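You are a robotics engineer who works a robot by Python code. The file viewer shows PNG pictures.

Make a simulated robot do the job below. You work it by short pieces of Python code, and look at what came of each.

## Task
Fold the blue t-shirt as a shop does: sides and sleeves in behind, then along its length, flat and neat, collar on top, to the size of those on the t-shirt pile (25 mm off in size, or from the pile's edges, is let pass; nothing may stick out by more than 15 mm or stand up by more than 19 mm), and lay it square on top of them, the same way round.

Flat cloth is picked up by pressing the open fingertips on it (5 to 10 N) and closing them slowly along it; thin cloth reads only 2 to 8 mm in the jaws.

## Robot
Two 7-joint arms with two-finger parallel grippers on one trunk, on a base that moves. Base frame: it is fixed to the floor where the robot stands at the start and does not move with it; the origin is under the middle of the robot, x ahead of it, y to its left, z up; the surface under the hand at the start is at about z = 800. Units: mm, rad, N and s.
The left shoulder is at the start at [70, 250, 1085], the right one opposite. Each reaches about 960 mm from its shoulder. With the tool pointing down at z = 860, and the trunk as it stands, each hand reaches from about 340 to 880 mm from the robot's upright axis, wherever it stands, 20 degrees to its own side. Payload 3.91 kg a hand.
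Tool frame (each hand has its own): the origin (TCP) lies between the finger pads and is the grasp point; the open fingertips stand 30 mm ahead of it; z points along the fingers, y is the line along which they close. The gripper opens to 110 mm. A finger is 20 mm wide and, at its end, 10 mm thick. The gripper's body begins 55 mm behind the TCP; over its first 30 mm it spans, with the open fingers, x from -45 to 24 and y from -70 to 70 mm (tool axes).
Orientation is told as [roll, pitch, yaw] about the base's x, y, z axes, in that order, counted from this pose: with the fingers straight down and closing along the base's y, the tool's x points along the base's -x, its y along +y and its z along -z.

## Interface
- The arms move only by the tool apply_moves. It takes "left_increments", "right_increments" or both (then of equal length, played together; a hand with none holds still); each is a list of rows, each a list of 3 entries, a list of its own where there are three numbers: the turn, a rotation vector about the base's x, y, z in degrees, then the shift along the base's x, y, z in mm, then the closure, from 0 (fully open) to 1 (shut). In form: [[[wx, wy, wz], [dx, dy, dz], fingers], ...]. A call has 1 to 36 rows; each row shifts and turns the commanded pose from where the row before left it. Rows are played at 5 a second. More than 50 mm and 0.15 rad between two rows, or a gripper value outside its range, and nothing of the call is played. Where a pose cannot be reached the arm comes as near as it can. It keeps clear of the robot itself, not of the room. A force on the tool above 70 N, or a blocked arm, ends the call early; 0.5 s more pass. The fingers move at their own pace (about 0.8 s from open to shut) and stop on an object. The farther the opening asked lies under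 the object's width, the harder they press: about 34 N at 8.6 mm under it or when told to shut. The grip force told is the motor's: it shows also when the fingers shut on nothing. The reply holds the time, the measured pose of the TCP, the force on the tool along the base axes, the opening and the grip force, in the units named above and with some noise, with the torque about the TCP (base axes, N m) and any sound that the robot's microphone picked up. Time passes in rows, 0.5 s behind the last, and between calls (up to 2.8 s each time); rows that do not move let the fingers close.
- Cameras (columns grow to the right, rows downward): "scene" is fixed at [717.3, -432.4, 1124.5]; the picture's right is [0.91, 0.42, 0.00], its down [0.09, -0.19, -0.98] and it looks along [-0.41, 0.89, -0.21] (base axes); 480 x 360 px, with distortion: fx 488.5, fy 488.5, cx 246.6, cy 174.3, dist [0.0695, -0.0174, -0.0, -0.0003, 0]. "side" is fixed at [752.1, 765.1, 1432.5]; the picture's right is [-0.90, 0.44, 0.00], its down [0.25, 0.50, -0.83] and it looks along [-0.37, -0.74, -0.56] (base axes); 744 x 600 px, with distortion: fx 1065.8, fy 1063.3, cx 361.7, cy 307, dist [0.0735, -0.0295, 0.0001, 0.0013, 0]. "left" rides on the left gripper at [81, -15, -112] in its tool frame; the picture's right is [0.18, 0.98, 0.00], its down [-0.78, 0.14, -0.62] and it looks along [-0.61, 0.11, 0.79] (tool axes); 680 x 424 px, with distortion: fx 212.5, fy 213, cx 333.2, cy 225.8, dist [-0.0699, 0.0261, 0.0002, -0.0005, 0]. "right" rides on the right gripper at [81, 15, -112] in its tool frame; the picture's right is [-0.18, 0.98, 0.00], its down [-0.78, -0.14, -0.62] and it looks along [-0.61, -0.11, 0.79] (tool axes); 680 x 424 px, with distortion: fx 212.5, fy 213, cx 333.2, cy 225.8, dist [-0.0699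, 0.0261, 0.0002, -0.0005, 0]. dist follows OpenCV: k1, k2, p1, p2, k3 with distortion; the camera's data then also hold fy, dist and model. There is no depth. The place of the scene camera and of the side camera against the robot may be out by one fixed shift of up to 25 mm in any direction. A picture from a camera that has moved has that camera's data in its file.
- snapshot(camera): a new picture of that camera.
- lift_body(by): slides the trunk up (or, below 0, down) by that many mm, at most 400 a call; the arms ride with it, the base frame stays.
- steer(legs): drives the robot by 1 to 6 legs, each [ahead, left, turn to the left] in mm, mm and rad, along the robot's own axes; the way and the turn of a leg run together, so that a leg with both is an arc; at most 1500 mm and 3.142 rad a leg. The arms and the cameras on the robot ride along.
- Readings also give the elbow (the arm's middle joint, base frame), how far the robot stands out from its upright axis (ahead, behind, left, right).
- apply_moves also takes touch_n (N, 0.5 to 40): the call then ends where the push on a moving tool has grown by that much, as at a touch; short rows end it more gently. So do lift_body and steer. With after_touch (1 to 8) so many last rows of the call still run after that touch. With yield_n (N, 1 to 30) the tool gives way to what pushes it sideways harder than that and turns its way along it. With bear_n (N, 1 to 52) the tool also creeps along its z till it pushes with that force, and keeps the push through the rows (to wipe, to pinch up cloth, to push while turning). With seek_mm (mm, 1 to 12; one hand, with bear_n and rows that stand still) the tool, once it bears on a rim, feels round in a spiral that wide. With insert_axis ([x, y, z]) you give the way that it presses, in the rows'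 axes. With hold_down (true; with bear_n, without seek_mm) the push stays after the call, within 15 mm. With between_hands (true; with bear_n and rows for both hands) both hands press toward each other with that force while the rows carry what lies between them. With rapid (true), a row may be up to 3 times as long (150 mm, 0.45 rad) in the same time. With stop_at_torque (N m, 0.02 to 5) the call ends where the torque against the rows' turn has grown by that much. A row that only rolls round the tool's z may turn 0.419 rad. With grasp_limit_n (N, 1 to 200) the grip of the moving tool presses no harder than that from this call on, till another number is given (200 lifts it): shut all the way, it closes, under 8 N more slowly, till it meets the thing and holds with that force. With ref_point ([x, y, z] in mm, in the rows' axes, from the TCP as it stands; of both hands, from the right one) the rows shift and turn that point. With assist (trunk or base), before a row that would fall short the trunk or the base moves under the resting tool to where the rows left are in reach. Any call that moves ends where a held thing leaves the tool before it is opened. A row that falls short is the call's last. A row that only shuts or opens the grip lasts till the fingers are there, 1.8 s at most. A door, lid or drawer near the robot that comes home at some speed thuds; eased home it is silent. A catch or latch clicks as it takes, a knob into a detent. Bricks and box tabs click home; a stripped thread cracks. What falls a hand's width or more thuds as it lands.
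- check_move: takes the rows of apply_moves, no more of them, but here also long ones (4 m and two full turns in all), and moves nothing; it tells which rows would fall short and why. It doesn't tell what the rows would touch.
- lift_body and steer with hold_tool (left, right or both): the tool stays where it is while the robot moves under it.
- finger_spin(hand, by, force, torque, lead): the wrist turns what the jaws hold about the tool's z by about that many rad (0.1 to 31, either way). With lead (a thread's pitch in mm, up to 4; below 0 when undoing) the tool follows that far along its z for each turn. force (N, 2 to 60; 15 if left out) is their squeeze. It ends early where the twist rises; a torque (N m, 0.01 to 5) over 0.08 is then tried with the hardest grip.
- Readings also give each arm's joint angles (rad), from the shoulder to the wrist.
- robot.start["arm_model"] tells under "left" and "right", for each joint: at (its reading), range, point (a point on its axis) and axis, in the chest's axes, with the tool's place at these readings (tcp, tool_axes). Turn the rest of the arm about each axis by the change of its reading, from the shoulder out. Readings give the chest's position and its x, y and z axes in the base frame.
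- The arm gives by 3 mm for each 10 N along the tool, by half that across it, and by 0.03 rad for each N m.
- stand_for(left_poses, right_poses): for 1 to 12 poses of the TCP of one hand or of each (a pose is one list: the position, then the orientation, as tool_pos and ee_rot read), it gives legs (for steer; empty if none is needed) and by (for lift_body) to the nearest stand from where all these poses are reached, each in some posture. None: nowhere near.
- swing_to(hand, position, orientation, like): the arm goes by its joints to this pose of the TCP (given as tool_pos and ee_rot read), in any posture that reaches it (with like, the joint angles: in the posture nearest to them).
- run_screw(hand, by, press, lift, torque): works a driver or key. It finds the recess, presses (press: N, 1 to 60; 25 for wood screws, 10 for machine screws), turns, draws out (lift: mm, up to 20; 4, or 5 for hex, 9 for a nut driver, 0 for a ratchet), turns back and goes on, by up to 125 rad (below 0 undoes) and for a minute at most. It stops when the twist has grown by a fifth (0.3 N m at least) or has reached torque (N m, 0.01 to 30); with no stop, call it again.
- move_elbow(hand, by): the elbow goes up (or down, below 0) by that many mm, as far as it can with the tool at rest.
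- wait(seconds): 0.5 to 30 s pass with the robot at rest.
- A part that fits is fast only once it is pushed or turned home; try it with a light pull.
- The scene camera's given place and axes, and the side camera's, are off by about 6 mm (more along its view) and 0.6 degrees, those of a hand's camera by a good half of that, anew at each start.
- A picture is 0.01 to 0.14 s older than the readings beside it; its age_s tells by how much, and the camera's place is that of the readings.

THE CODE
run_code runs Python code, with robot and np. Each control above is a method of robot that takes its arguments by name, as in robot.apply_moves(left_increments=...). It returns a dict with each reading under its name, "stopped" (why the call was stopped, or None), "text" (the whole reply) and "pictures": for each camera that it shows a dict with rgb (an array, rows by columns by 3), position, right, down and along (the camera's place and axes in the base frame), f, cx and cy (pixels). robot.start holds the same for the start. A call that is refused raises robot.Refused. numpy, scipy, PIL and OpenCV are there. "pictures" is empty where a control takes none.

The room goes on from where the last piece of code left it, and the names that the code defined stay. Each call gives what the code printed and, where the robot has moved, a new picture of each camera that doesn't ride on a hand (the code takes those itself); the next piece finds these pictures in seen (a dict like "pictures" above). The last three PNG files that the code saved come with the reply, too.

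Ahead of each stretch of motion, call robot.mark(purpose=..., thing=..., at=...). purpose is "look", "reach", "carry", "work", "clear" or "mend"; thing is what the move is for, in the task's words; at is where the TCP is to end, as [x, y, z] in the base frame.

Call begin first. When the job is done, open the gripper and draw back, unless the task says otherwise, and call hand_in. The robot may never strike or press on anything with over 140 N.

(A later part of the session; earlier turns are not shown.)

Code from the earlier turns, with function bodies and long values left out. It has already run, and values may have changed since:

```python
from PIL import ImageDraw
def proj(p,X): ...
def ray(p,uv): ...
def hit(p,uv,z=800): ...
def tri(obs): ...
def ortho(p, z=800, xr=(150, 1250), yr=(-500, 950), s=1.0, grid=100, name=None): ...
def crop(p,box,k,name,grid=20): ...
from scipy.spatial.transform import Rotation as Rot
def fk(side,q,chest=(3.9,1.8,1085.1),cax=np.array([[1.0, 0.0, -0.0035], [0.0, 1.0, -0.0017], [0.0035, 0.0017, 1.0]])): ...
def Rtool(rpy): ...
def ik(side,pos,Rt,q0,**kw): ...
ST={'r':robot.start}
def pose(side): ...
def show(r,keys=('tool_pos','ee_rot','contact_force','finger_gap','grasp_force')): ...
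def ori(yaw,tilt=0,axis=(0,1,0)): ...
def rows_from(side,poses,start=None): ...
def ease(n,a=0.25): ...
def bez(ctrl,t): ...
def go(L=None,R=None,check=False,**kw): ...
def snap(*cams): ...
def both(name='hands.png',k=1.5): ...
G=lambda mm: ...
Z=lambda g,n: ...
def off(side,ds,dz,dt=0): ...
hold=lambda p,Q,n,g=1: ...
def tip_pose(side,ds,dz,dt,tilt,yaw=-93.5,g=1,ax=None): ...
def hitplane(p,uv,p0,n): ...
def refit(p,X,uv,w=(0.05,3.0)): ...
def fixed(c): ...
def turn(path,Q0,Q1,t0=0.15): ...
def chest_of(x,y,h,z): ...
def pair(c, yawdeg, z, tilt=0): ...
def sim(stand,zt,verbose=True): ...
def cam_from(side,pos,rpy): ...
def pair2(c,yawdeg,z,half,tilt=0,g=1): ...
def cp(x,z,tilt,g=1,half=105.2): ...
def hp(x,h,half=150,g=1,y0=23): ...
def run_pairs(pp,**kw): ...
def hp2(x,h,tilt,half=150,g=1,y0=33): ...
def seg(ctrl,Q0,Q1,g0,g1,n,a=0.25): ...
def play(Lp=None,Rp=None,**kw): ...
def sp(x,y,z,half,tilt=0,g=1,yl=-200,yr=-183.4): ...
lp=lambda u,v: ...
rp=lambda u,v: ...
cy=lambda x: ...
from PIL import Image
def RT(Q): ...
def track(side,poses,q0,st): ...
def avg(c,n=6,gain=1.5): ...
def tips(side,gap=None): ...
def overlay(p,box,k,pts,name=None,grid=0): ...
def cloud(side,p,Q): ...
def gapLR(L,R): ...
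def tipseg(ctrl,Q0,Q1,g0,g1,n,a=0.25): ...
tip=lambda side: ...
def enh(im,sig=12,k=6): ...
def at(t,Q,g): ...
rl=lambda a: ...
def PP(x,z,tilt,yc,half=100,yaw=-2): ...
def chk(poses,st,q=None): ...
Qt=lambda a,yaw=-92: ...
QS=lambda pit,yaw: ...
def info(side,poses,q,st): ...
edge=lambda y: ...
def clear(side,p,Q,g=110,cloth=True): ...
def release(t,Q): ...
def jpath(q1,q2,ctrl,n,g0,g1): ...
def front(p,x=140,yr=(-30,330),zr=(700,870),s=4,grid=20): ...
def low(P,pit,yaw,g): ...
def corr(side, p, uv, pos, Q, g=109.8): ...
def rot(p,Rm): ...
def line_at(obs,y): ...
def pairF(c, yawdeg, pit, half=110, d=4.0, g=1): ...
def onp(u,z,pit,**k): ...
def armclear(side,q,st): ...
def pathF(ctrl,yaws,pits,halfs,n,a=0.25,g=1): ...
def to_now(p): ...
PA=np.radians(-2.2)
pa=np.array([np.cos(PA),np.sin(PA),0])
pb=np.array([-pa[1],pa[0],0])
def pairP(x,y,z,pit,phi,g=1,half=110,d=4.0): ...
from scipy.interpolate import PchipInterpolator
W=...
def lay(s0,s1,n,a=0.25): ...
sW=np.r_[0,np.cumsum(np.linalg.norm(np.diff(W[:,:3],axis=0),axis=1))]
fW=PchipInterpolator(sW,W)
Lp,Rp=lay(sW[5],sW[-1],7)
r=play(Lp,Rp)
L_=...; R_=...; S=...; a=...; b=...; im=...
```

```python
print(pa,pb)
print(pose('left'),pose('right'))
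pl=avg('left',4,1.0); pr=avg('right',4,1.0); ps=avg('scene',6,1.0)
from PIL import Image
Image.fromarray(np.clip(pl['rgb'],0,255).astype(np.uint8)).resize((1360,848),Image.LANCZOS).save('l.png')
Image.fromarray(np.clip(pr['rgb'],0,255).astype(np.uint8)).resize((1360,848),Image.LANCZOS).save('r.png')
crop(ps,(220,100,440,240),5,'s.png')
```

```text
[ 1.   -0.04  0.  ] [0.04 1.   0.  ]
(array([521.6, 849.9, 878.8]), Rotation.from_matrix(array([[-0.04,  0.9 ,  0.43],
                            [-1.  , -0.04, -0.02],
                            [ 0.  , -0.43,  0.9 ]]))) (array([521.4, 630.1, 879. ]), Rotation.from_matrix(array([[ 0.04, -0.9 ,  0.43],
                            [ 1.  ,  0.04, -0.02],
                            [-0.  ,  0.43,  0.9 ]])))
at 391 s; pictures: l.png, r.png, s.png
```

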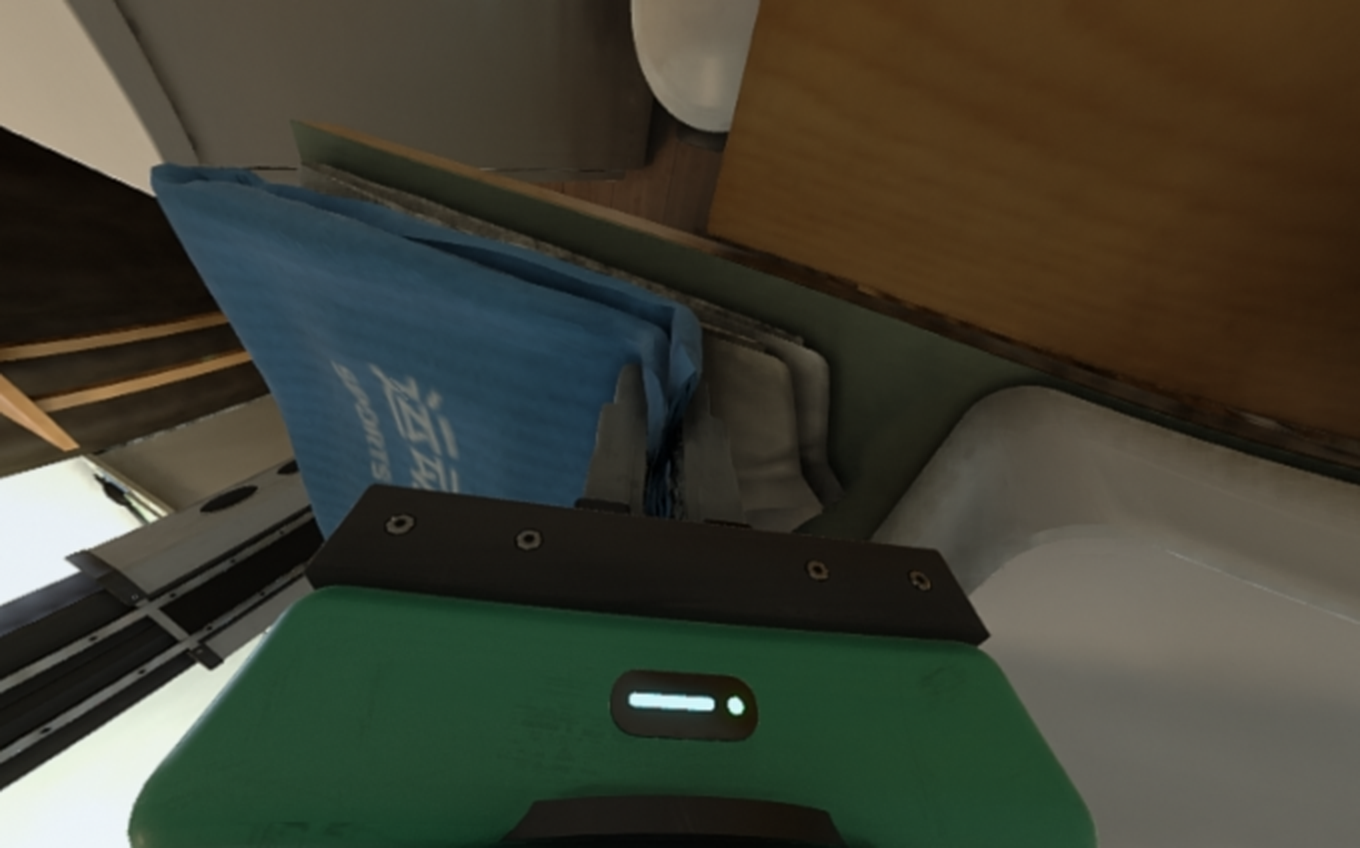

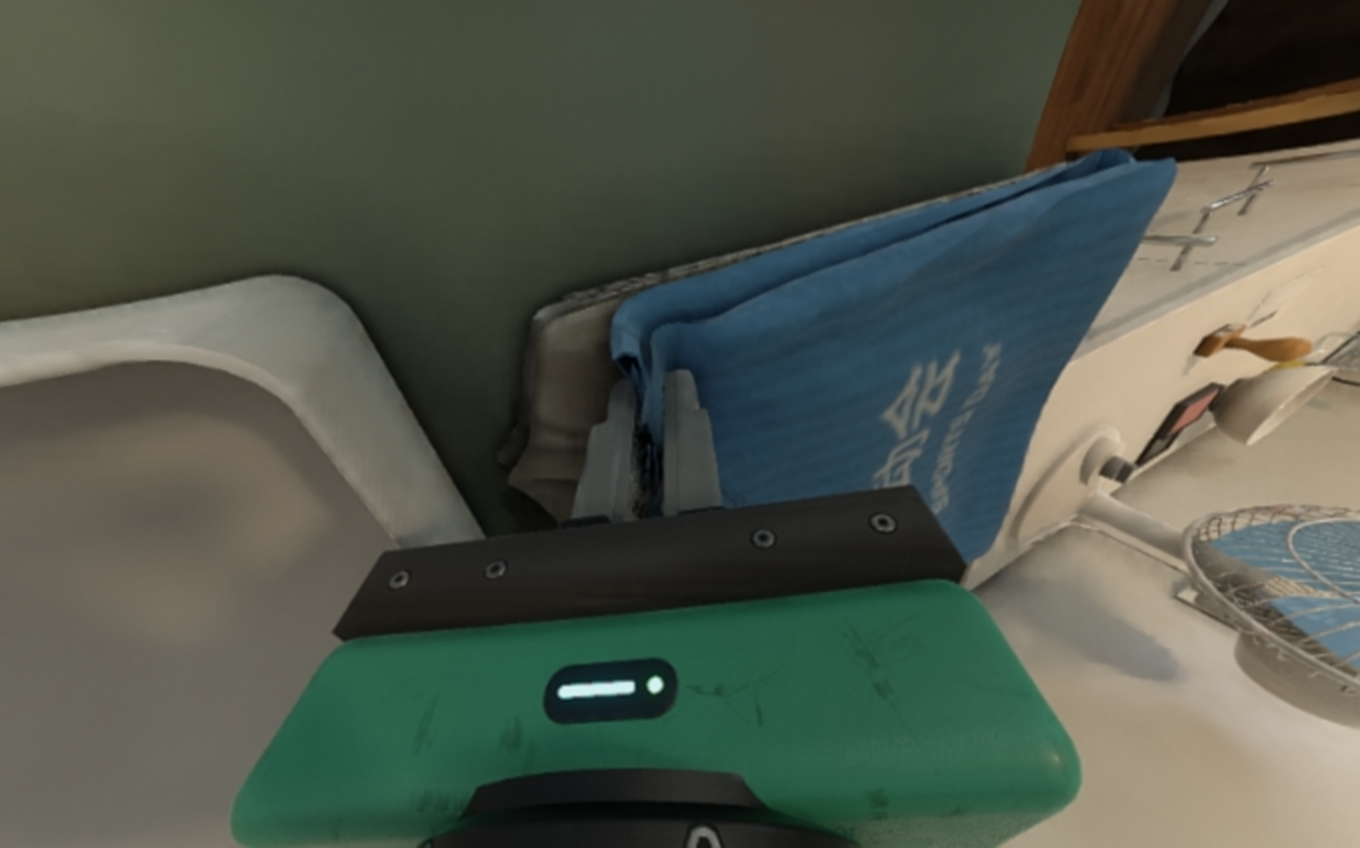

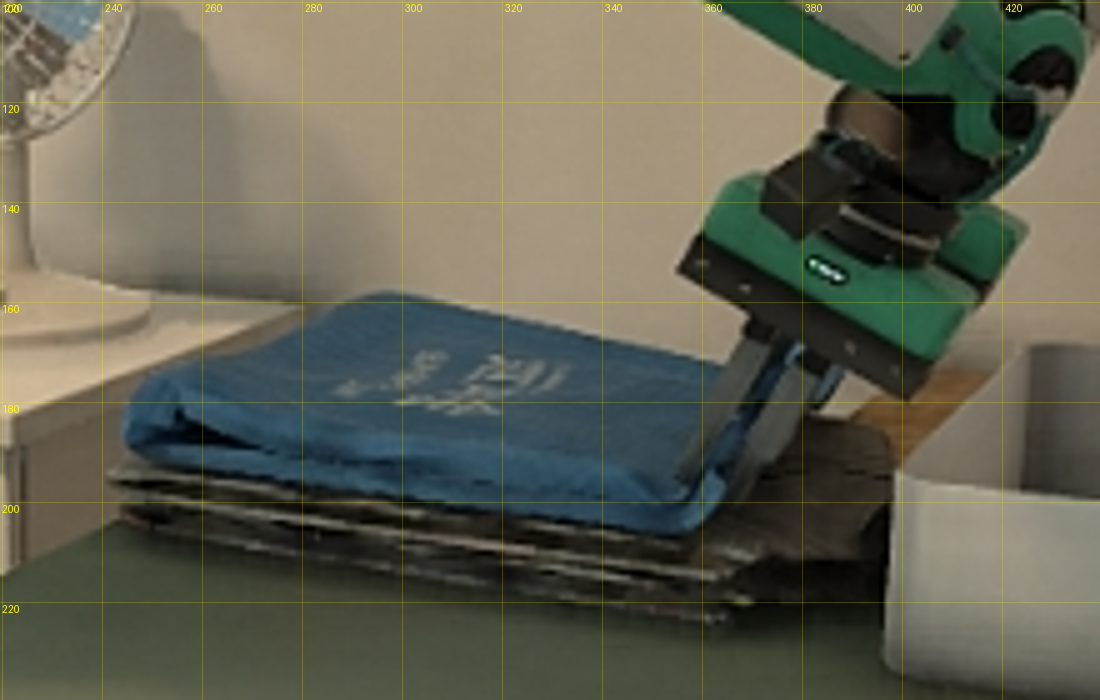

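```python
def pairF(xf,zf,pit,gap,half=110,y0=740.5):
    # xf,zf: tip of the far (+x) finger's pad
    out=[]
    for sg,yw in((1,-90),(-1,90)):
        Q=ori(-2.2+yw,-pit,pb)
        n=np.cos(np.radians(pit))*pa+np.array([0,0,np.sin(np.radians(pit))])
        c=np.array([xf,y0-(xf-509)*0.0384,zf])+sg*half*pb-gap/2*n
        out.append((c-30*Q.apply([0,0,-1]),Q,G(gap)))
    return out
l0,r0=pairF(512.5,850,-25,8.4)
print(l0[0],r0[0])
K=[(516,852,-25,14),(522,853,-24,22),(531,854,-22,32),(542,855,-19,43),(553,857,-16,53),(563,861,-13,62),(569,869,-10,68),(571,883,-7,70),(567,902,-4,70),(557,922,-2,70),(544,938,0,70),(534,946,0,70),(530,948,0,70)]
Lp=[];Rp=[]
for k in K:
    l,r=pairF(*k); 
    Lp.append(l);Rp.append(r)
# keep the present small offsets of each hand, fading out
dl=pose('left')[0]-l0[0]; dr=pose('right')[0]-r0[0]; dl[2]=0; dr[2]=0
print(dl,dr)
Lp=[(p+dl,Q,g) for p,Q,g in Lp]; Rp=[(p+dr,Q,g) for p,Q,g in Rp]
for a,b in zip(Lp,Rp): print(np.round(a[0]),np.round(b[0]),round(a[2],2))
print(robot.check_move(left_increments=rows_from('left',Lp),right_increments=rows_from('right',Rp))['text'])
```

```text
[525.59 849.94 878.96] [517.14 630.11 878.96]
[-3.99 -0.04  0.  ] [ 4.26 -0.01  0.  ]
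[523. 850. 882.] [522. 630. 882.] 0.87
[524. 850. 885.] [524. 630. 885.] 0.8
[528. 850. 888.] [527. 630. 888.] 0.71
[532. 850. 890.] [531. 630. 890.] 0.61
[536. 849. 893.] [536. 630. 893.] 0.52
[540. 849. 897.] [540. 629. 897.] 0.44
[541. 849. 904.] [541. 629. 904.] 0.38
[540. 849. 917.] [540. 629. 917.] 0.36
[534. 849. 934.] [534. 630. 934.] 0.36
[523. 850. 953.] [523. 630. 953.] 0.36
[509. 850. 968.] [509. 631. 968.] 0.36
[499. 851. 976.] [499. 631. 976.] 0.36
[495. 851. 978.] [495. 631. 978.] 0.36
every row is in reach
at 391 s; pictures: scene, side
```

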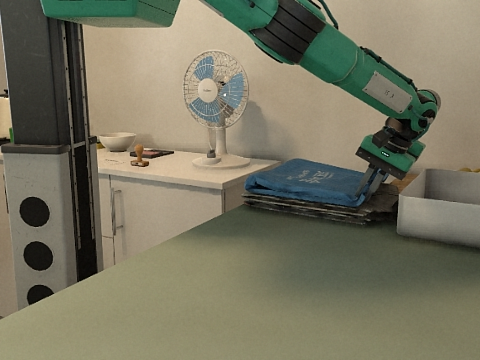

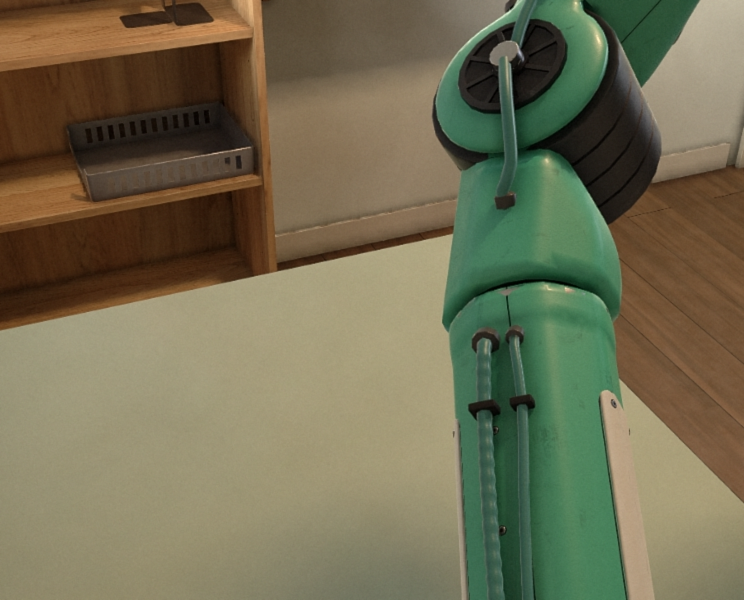

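```python
robot.mark(purpose='clear',thing='blue t-shirt',at=[495,851,978])
r=play(Lp,Rp)
def look(tag=''):
    global pl,pr,ps
    pl=avg('left',4,1.3); pr=avg('right',4,1.2); ps=avg('scene',8,1.2)
    Image.fromarray(pl['rgb']).resize((1360,848),Image.LANCZOS).save('l.png')
    Image.fromarray(pr['rgb']).resize((1360,848),Image.LANCZOS).save('r.png')
    crop(ps,(225,135,415,240),7,'s.png')
look()
```

```text
stopped None t 394.5
left tool_pos=[495.2, 851.2, 976.1] ee_rot=[0.002, -0.002, -1.608] contact_force=[-0.2, -0.2, -0.4] finger_gap=71.1 grasp_force=0.0
right tool_pos=[495.0, 630.4, 976.1] ee_rot=[-0.009, 0.002, 1.538] contact_force=[0.7, 1.0, 0.4] finger_gap=71.1 grasp_force=0.1
at 394 s; pictures: scene, side, l.png, r.png, s.png
```

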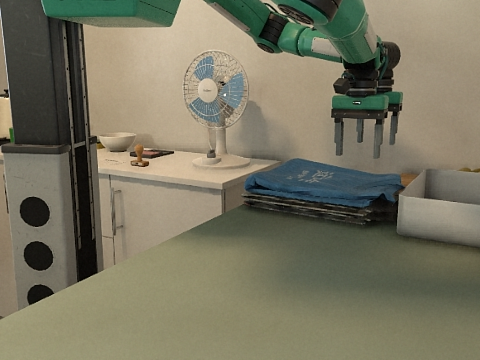

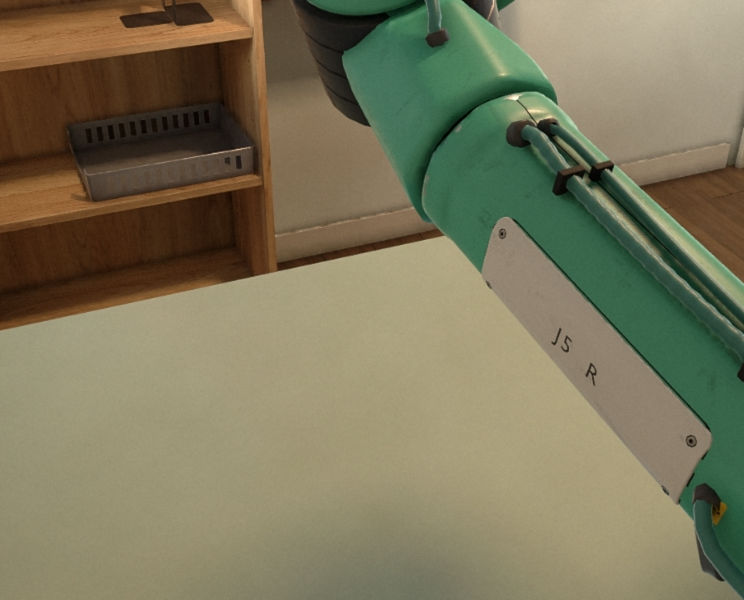

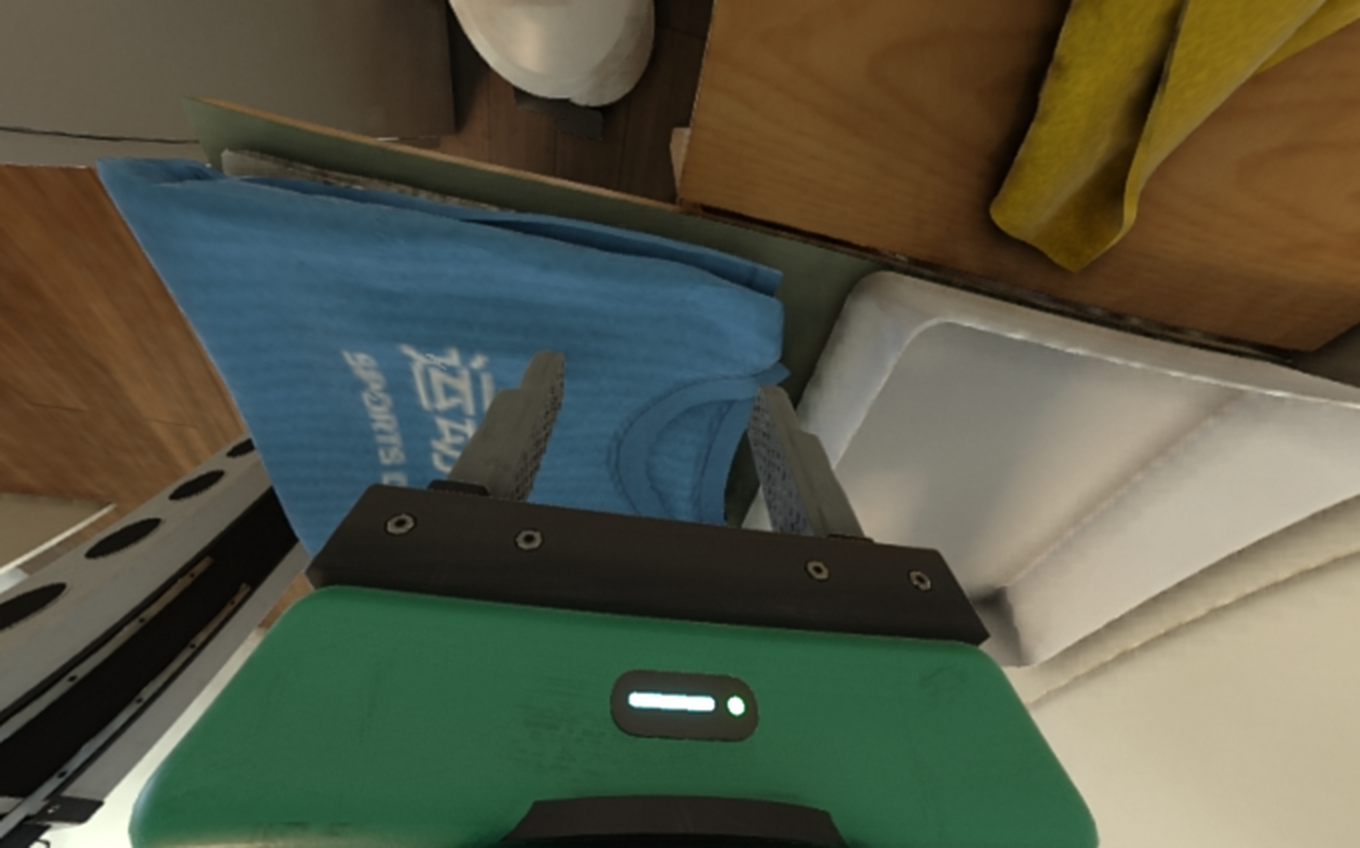

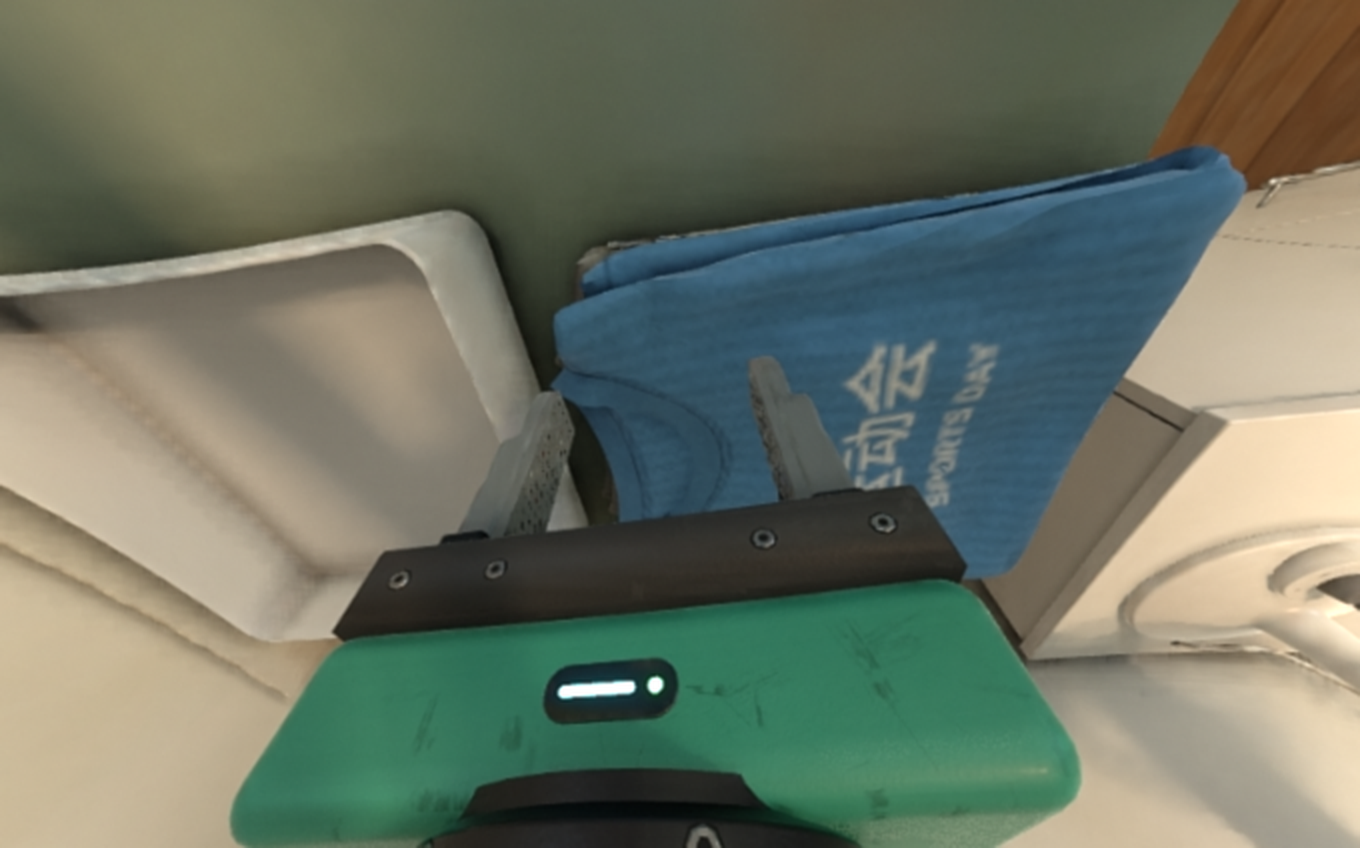

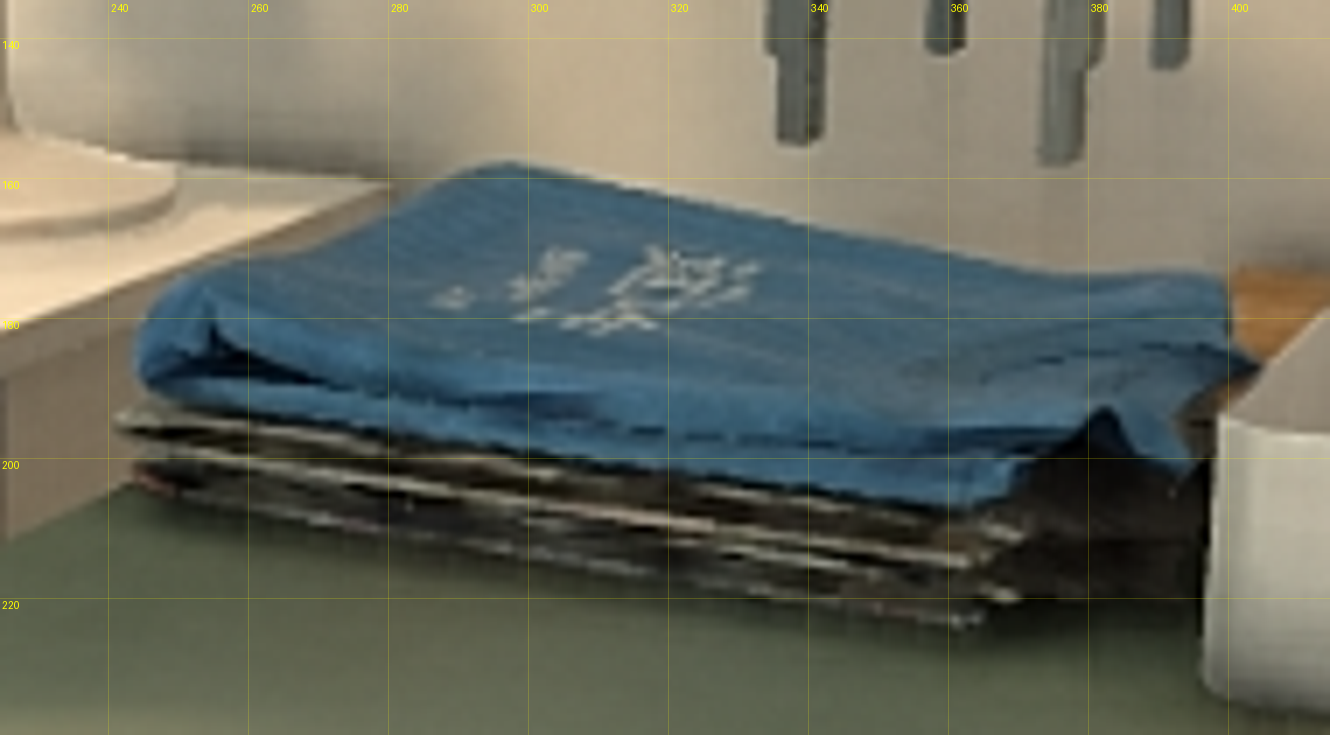

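```python
pile=np.array([(222,614),(235,885),(550,877),(578,805),(574,660),(540,597),(222,614)],float)
def orth2(p,z,name,s=2.4):
    im=ortho(p,z,(180,640),(540,940),s,50)
    d=ImageDraw.Draw(im,'RGBA'); d.line([((940-y)*s,(640-x)*s) for x,y in pile],fill=(255,0,0,200))
    if name: im.save(name)
    return im
a=orth2(pl,850,None); b=orth2(pr,850,None)
im=Image.new('RGB',(a.width*2,a.height)); im.paste(a,(0,0)); im.paste(b,(a.width,0)); im.save('o.png')
print(pl['position'],pr['position'],ps['position'])
```

```text
[ 483.4  932.6 1087.1] [ 476.7  550.  1088.4] [ 719.76 -442.57 1131.59]
at 394 s; pictures: o.png
```

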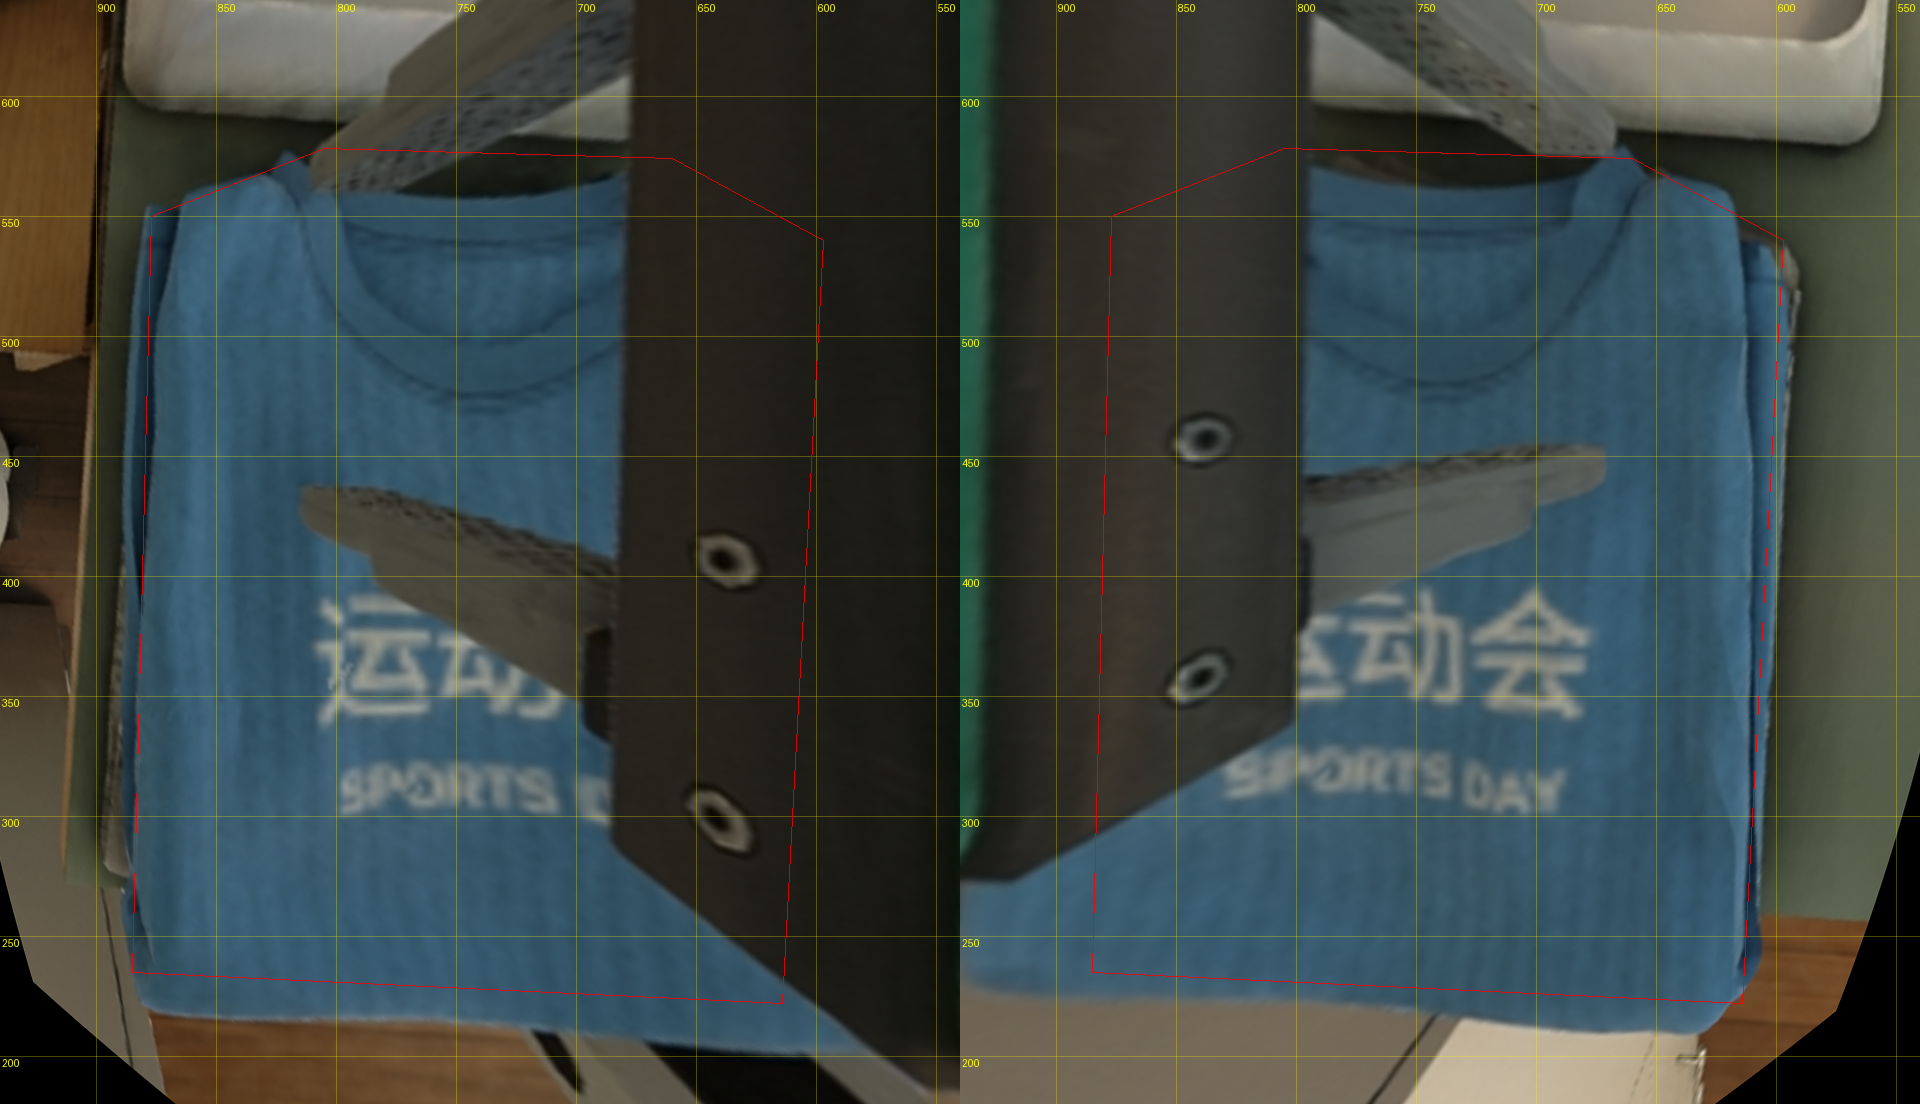

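```python
def sil(p,us,v0,v1):
    im=p['rgb'].astype(float); bl=im[...,2]-im[...,0]; out=[]
    for u in us:
        c=bl[v0:v1,u]; top=np.median(c[:3]); i=np.argmax(c>15)
        lo=c[max(i-3,0)]; hi=c[i+2]; th=(lo+hi)/2
        j=max(i-3,0)+np.argmax(c[max(i-3,0):]>th)
        out.append((u,v0+j-1+(th-c[j-1])/(c[j]-c[j-1])))
    return out
def heights(ps):
    print('fold ridge')
    for u,v in sil(ps,range(250,300,4),150,200):
        print(u,round(v,1),np.round(hitplane(ps,(u,v),np.array([255,745,0]),pa)))
    print('left edge')
    for u,v in sil(ps,range(296,402,8),150,200):
        print(u,round(v,1),np.round(hitplane(ps,(u,v),np.array([400,868,0]),pb)))
heights(ps)
for uv in [(242,194),(250,190),(260,192),(280,196),(300,199),(330,202),(360,207),(254,175),(260,176),(280,184),(300,188),(330,192),(360,195),(382,192),(246,203),(362,223)]:
    print(uv,np.round(hitplane(ps,uv,np.array([400,608,0]),pb)))
```

```text
fold ridge
250 174.3 [249. 601. 888.]
254 173.1 [250. 623. 887.]
258 171.9 [251. 645. 885.]
262 171.1 [252. 669. 883.]
266 170.9 [253. 693. 879.]
270 169.7 [254. 718. 878.]
274 168.0 [255. 744. 877.]
278 166.0 [256. 771. 878.]
282 163.5 [257. 798. 880.]
286 161.4 [258. 827. 881.]
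290 159.7 [259. 857. 881.]
294 158.3 [260. 888. 880.]
298 158.0 [262. 921. 876.]
left edge
296 158.0 [272. 873. 884.]
304 159.1 [296. 872. 883.]
312 161.0 [320. 871. 880.]
320 162.4 [344. 870. 877.]
328 164.2 [367. 869. 874.]
336 165.8 [390. 868. 872.]
344 167.5 [412. 868. 869.]
352 169.1 [435. 867. 866.]
360 170.6 [456. 866. 864.]
368 172.3 [478. 865. 861.]
376 173.6 [499. 864. 860.]
384 173.7 [520. 863. 861.]
392 173.3 [540. 863. 864.]
400 183.7 [562. 862. 839.]
(242, 194) [221. 615. 833.]
(250, 190) [243. 614. 845.]
(260, 192) [270. 613. 843.]
(280, 196) [323. 611. 839.]
(300, 199) [373. 609. 838.]
(330, 202) [445. 606. 840.]
(360, 207) [513. 604. 836.]
(254, 175) [254. 614. 884.]
(260, 176) [270. 613. 883.]
(280, 184) [323. 611. 869.]
(300, 188) [373. 609. 864.]
(330, 192) [444. 606. 863.]
(360, 195) [512. 604. 863.]
(382, 192) [558. 602. 875.]
(246, 203) [232. 614. 811.]
(362, 223) [519. 603. 801.]
at 394 s; pictures: none, as the robot has not moved
```

```python
l1,r1=pairF(262,858,0,14,half=114)
pL,QL=pose('left'); pR,QR=pose('right')
def arc(p0,Q0,e,g0,n=14,h=70):
    return seg([p0,np.array([p0[0]-120,p0[1],p0[2]]),e[0]+[0,0,h+30],e[0]+[0,0,h],e[0]],Q0,e[1],g0,e[2],n,0.35)
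Lp=arc(pL,QL,l1,G(70)); Rp=arc(pR,QR,r1,G(70))
# fingers reach their width well before the touch
Lp=[(p,Q,G(max(14,70-8*(i+1)))) for i,(p,Q,g) in enumerate(Lp)]; Rp=[(p,Q,G(max(14,70-8*(i+1)))) for i,(p,Q,g) in enumerate(Rp)]
for a,b in zip(Lp,Rp): print(np.round(a[0]),np.round(b[0]),round(a[2],2))
print(robot.check_move(left_increments=rows_from('left',Lp),right_increments=rows_from('right',Rp))['text'])
print(ST['r']['text'])
```

```text
[492. 851. 976.] [492. 630. 976.] 0.44
[482. 851. 976.] [481. 630. 976.] 0.51
[465. 851. 976.] [464. 631. 976.] 0.58
[442. 852. 977.] [440. 631. 977.] 0.65
[412. 853. 977.] [410. 631. 977.] 0.73
[379. 855. 977.] [376. 632. 977.] 0.8
[347. 857. 977.] [343. 633. 976.] 0.87
[315. 859. 973.] [310. 634. 973.] 0.87
[284. 862. 963.] [278. 635. 963.] 0.87
[265. 864. 941.] [257. 636. 942.] 0.87
[260. 864. 918.] [251. 636. 919.] 0.87
[259. 864. 901.] [251. 636. 902.] 0.87
[259. 864. 891.] [251. 636. 891.] 0.87
[259. 864. 888.] [251. 636. 888.] 0.87
every row is in reach
clock: 394.5
left_tool_pos: [495.2, 851.2, 976.1]
left_ee_rot: [0.002, -0.002, -1.608]
left_contact_force: [-0.2, -0.2, -0.4]
left_ft_torque: [0.02, -0.03, -0.02]
left_finger_gap: 71.1
left_grasp_force: 0.0
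left_joint angles: [0.894, 0.768, -1.218, 1.499, 1.107, -1.393, -1.216]
left_elbow: [147.9, 970.1, 1242.0]
right_tool_pos: [495.0, 630.4, 976.1]
right_ee_rot: [-0.009, 0.002, 1.538]
right_contact_force: [0.7, 1.0, 0.4]
right_ft_torque: [-0.14, 0.1, -0.01]
right_finger_gap: 71.1
right_grasp_force: 0.1
right_joint angles: [1.138, 0.068, -1.669, 1.335, 1.159, -1.358, 0.089]
right_elbow: [490.1, 267.2, 1254.8]
left joints allow a turn about the tool's z of: [1.745, -5.236]
right joints allow a turn about the tool's z of: [3.316, -3.142]
trunk travel left (down, up): [-859.0, 81.0]
robot x, y, heading: [3.0, 390.2, 0.292]
stands out: [660.0, 290.0, 600.0, 320.0]
chest position: [7.0, 392.4, 1424.4]
chest axes: [[0.9572, 0.2892, -0.0042], [-0.2892, 0.9573, -0.0015], [0.0036, 0.0026, 1.0]]
at 394 s; pictures: scene, side
```

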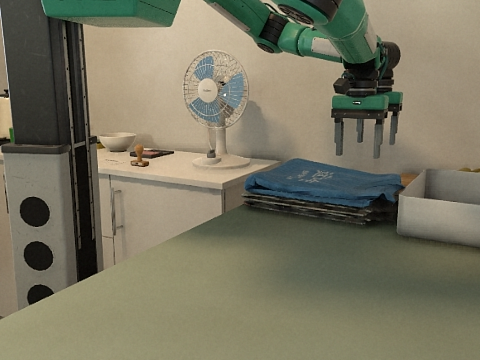

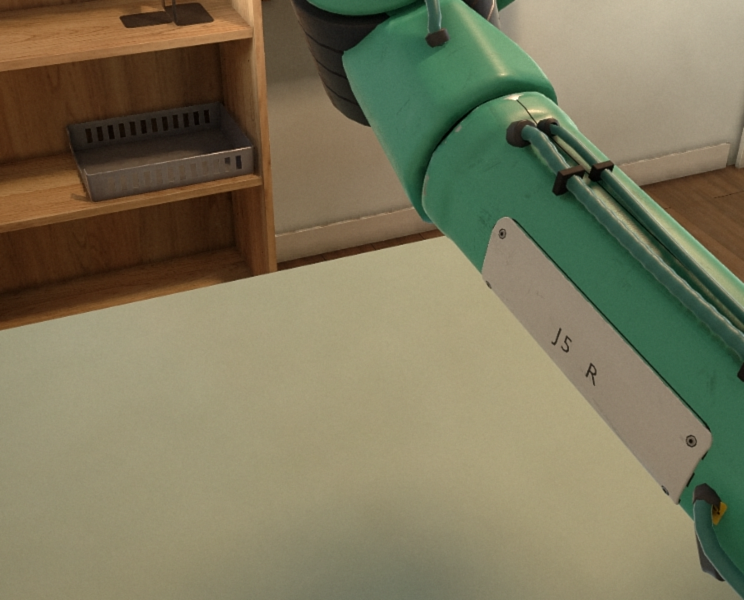

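```python
Qp=ori(-2.2)
def rollpt(y,dx=0): return np.array([251+dx+(y-636)*0.0384,y])
e=at([*rollpt(672),860],Qp,G(70))
pR,QR=pose('right')
ctrl=[pR,np.array([pR[0]-120,pR[1],pR[2]]),e[0]+[0,0,100],e[0]+[0,0,70],e[0]]
P_=seg(ctrl,QR,Qp,G(70),G(70),17,0.35)
rv=(Qp*QR.inv()).as_rotvec()
fr=list(ease(13,0.15))+[1]*4
Rp=[(p,Rot.from_rotvec(rv*f)*QR,g) for (p,Q,g),f in zip(P_,fr)]
for (p,Q,g),w in zip(Rp,rows_from('right',Rp)): print(np.round(p),np.round(Q.as_euler('xyz',degrees=True)),w[0][2])
e2=at([*rollpt(830),850],Qp,G(70))
print(robot.check_move(right_increments=rows_from('right',Rp+[at([*rollpt(672),910],Qp,G(70)),at([*rollpt(830),910],Qp,G(70)),e2]))['text'])
```

```text
[493. 630. 976.] [-1.  0. 86.] -2.096
[486. 630. 976.] [-0.  0. 80.] -6.287
[474. 631. 976.] [-0.  0. 72.] -8.173
[458. 632. 976.] [-0.  0. 63.] -8.173
[437. 634. 977.] [-0. -0. 55.] -8.173
[411. 637. 978.] [-0. -0. 47.] -8.173
[384. 641. 978.] [-0. -0. 39.] -8.173
[357. 646. 978.] [-0. -0. 31.] -8.173
[330. 651. 977.] [-0. -0. 23.] -8.173
[303. 658. 973.] [-0. -0. 14.] -8.173
[278. 664. 964.] [-0. -0.  6.] -8.173
[260. 670. 947.] [-0. -0. -0.] -6.287
[254. 671. 927.] [ 0.  0. -2.] -2.096
[253. 672. 911.] [ 0.  0. -2.] 0.0
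[252. 672. 899.] [ 0.  0. -2.] 0.0
[252. 672. 892.] [ 0.  0. -2.] 0.0
[252. 672. 890.] [ 0.  0. -2.] 0.0
right hand would fall short: row 19, 20 (row 19: the arm would meet the robot's body; short by 105.0 mm and 0.0 rad; no clear posture reaches the last pose from here; it does with the base 0.0 mm ahead and 100.0 to the left and the trunk moved by -150.0; with assist the robot looks for a place from which the rows are in reach)
at 394 s; pictures: scene, side
```

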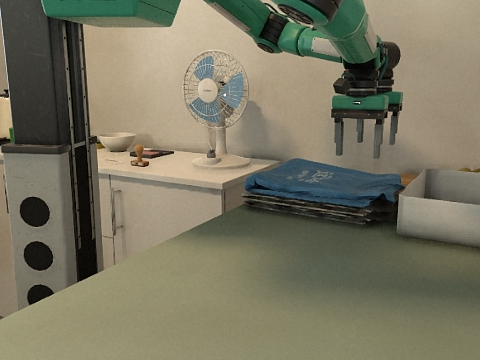

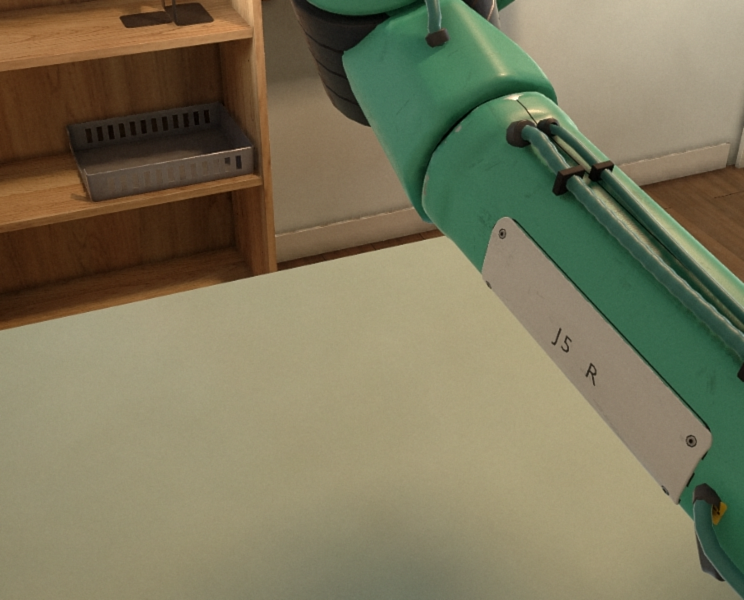

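```python
ps0=ps
robot.mark(purpose='work',thing='blue t-shirt: press the fold flat',at=[252,672,880])
r=play(None,Rp)
if r and r['stopped'] is None:
    r=robot.apply_moves(right_increments=Z(G(70),6),bear_n=20); ST['r']=r; show(r); print(r['right_elbow'])
look()
```

```text
stopped None t 399.0
left tool_pos=[495.1, 851.3, 976.0] ee_rot=[0.002, -0.002, -1.608] contact_force=[-0.4, 0.2, -0.2] finger_gap=71.1 grasp_force=0.0
right tool_pos=[252.9, 672.6, 890.2] ee_rot=[-0.002, -0.003, -0.038] contact_force=[0.2, 0.6, 1.0] finger_gap=69.9 grasp_force=0.1
stopped None t 400.7
left tool_pos=[494.9, 850.9, 976.1] ee_rot=[0.002, -0.002, -1.608] contact_force=[-0.4, -0.1, -0.3] finger_gap=71.1 grasp_force=0.0
right tool_pos=[253.0, 673.5, 877.1] ee_rot=[-0.014, -0.005, -0.035] contact_force=[1.6, -1.4, 17.2] finger_gap=70.3 grasp_force=1.0
[353.9, 322.9, 1122.1]
at 401 s; pictures: scene, side, l.png, r.png, s.png
```

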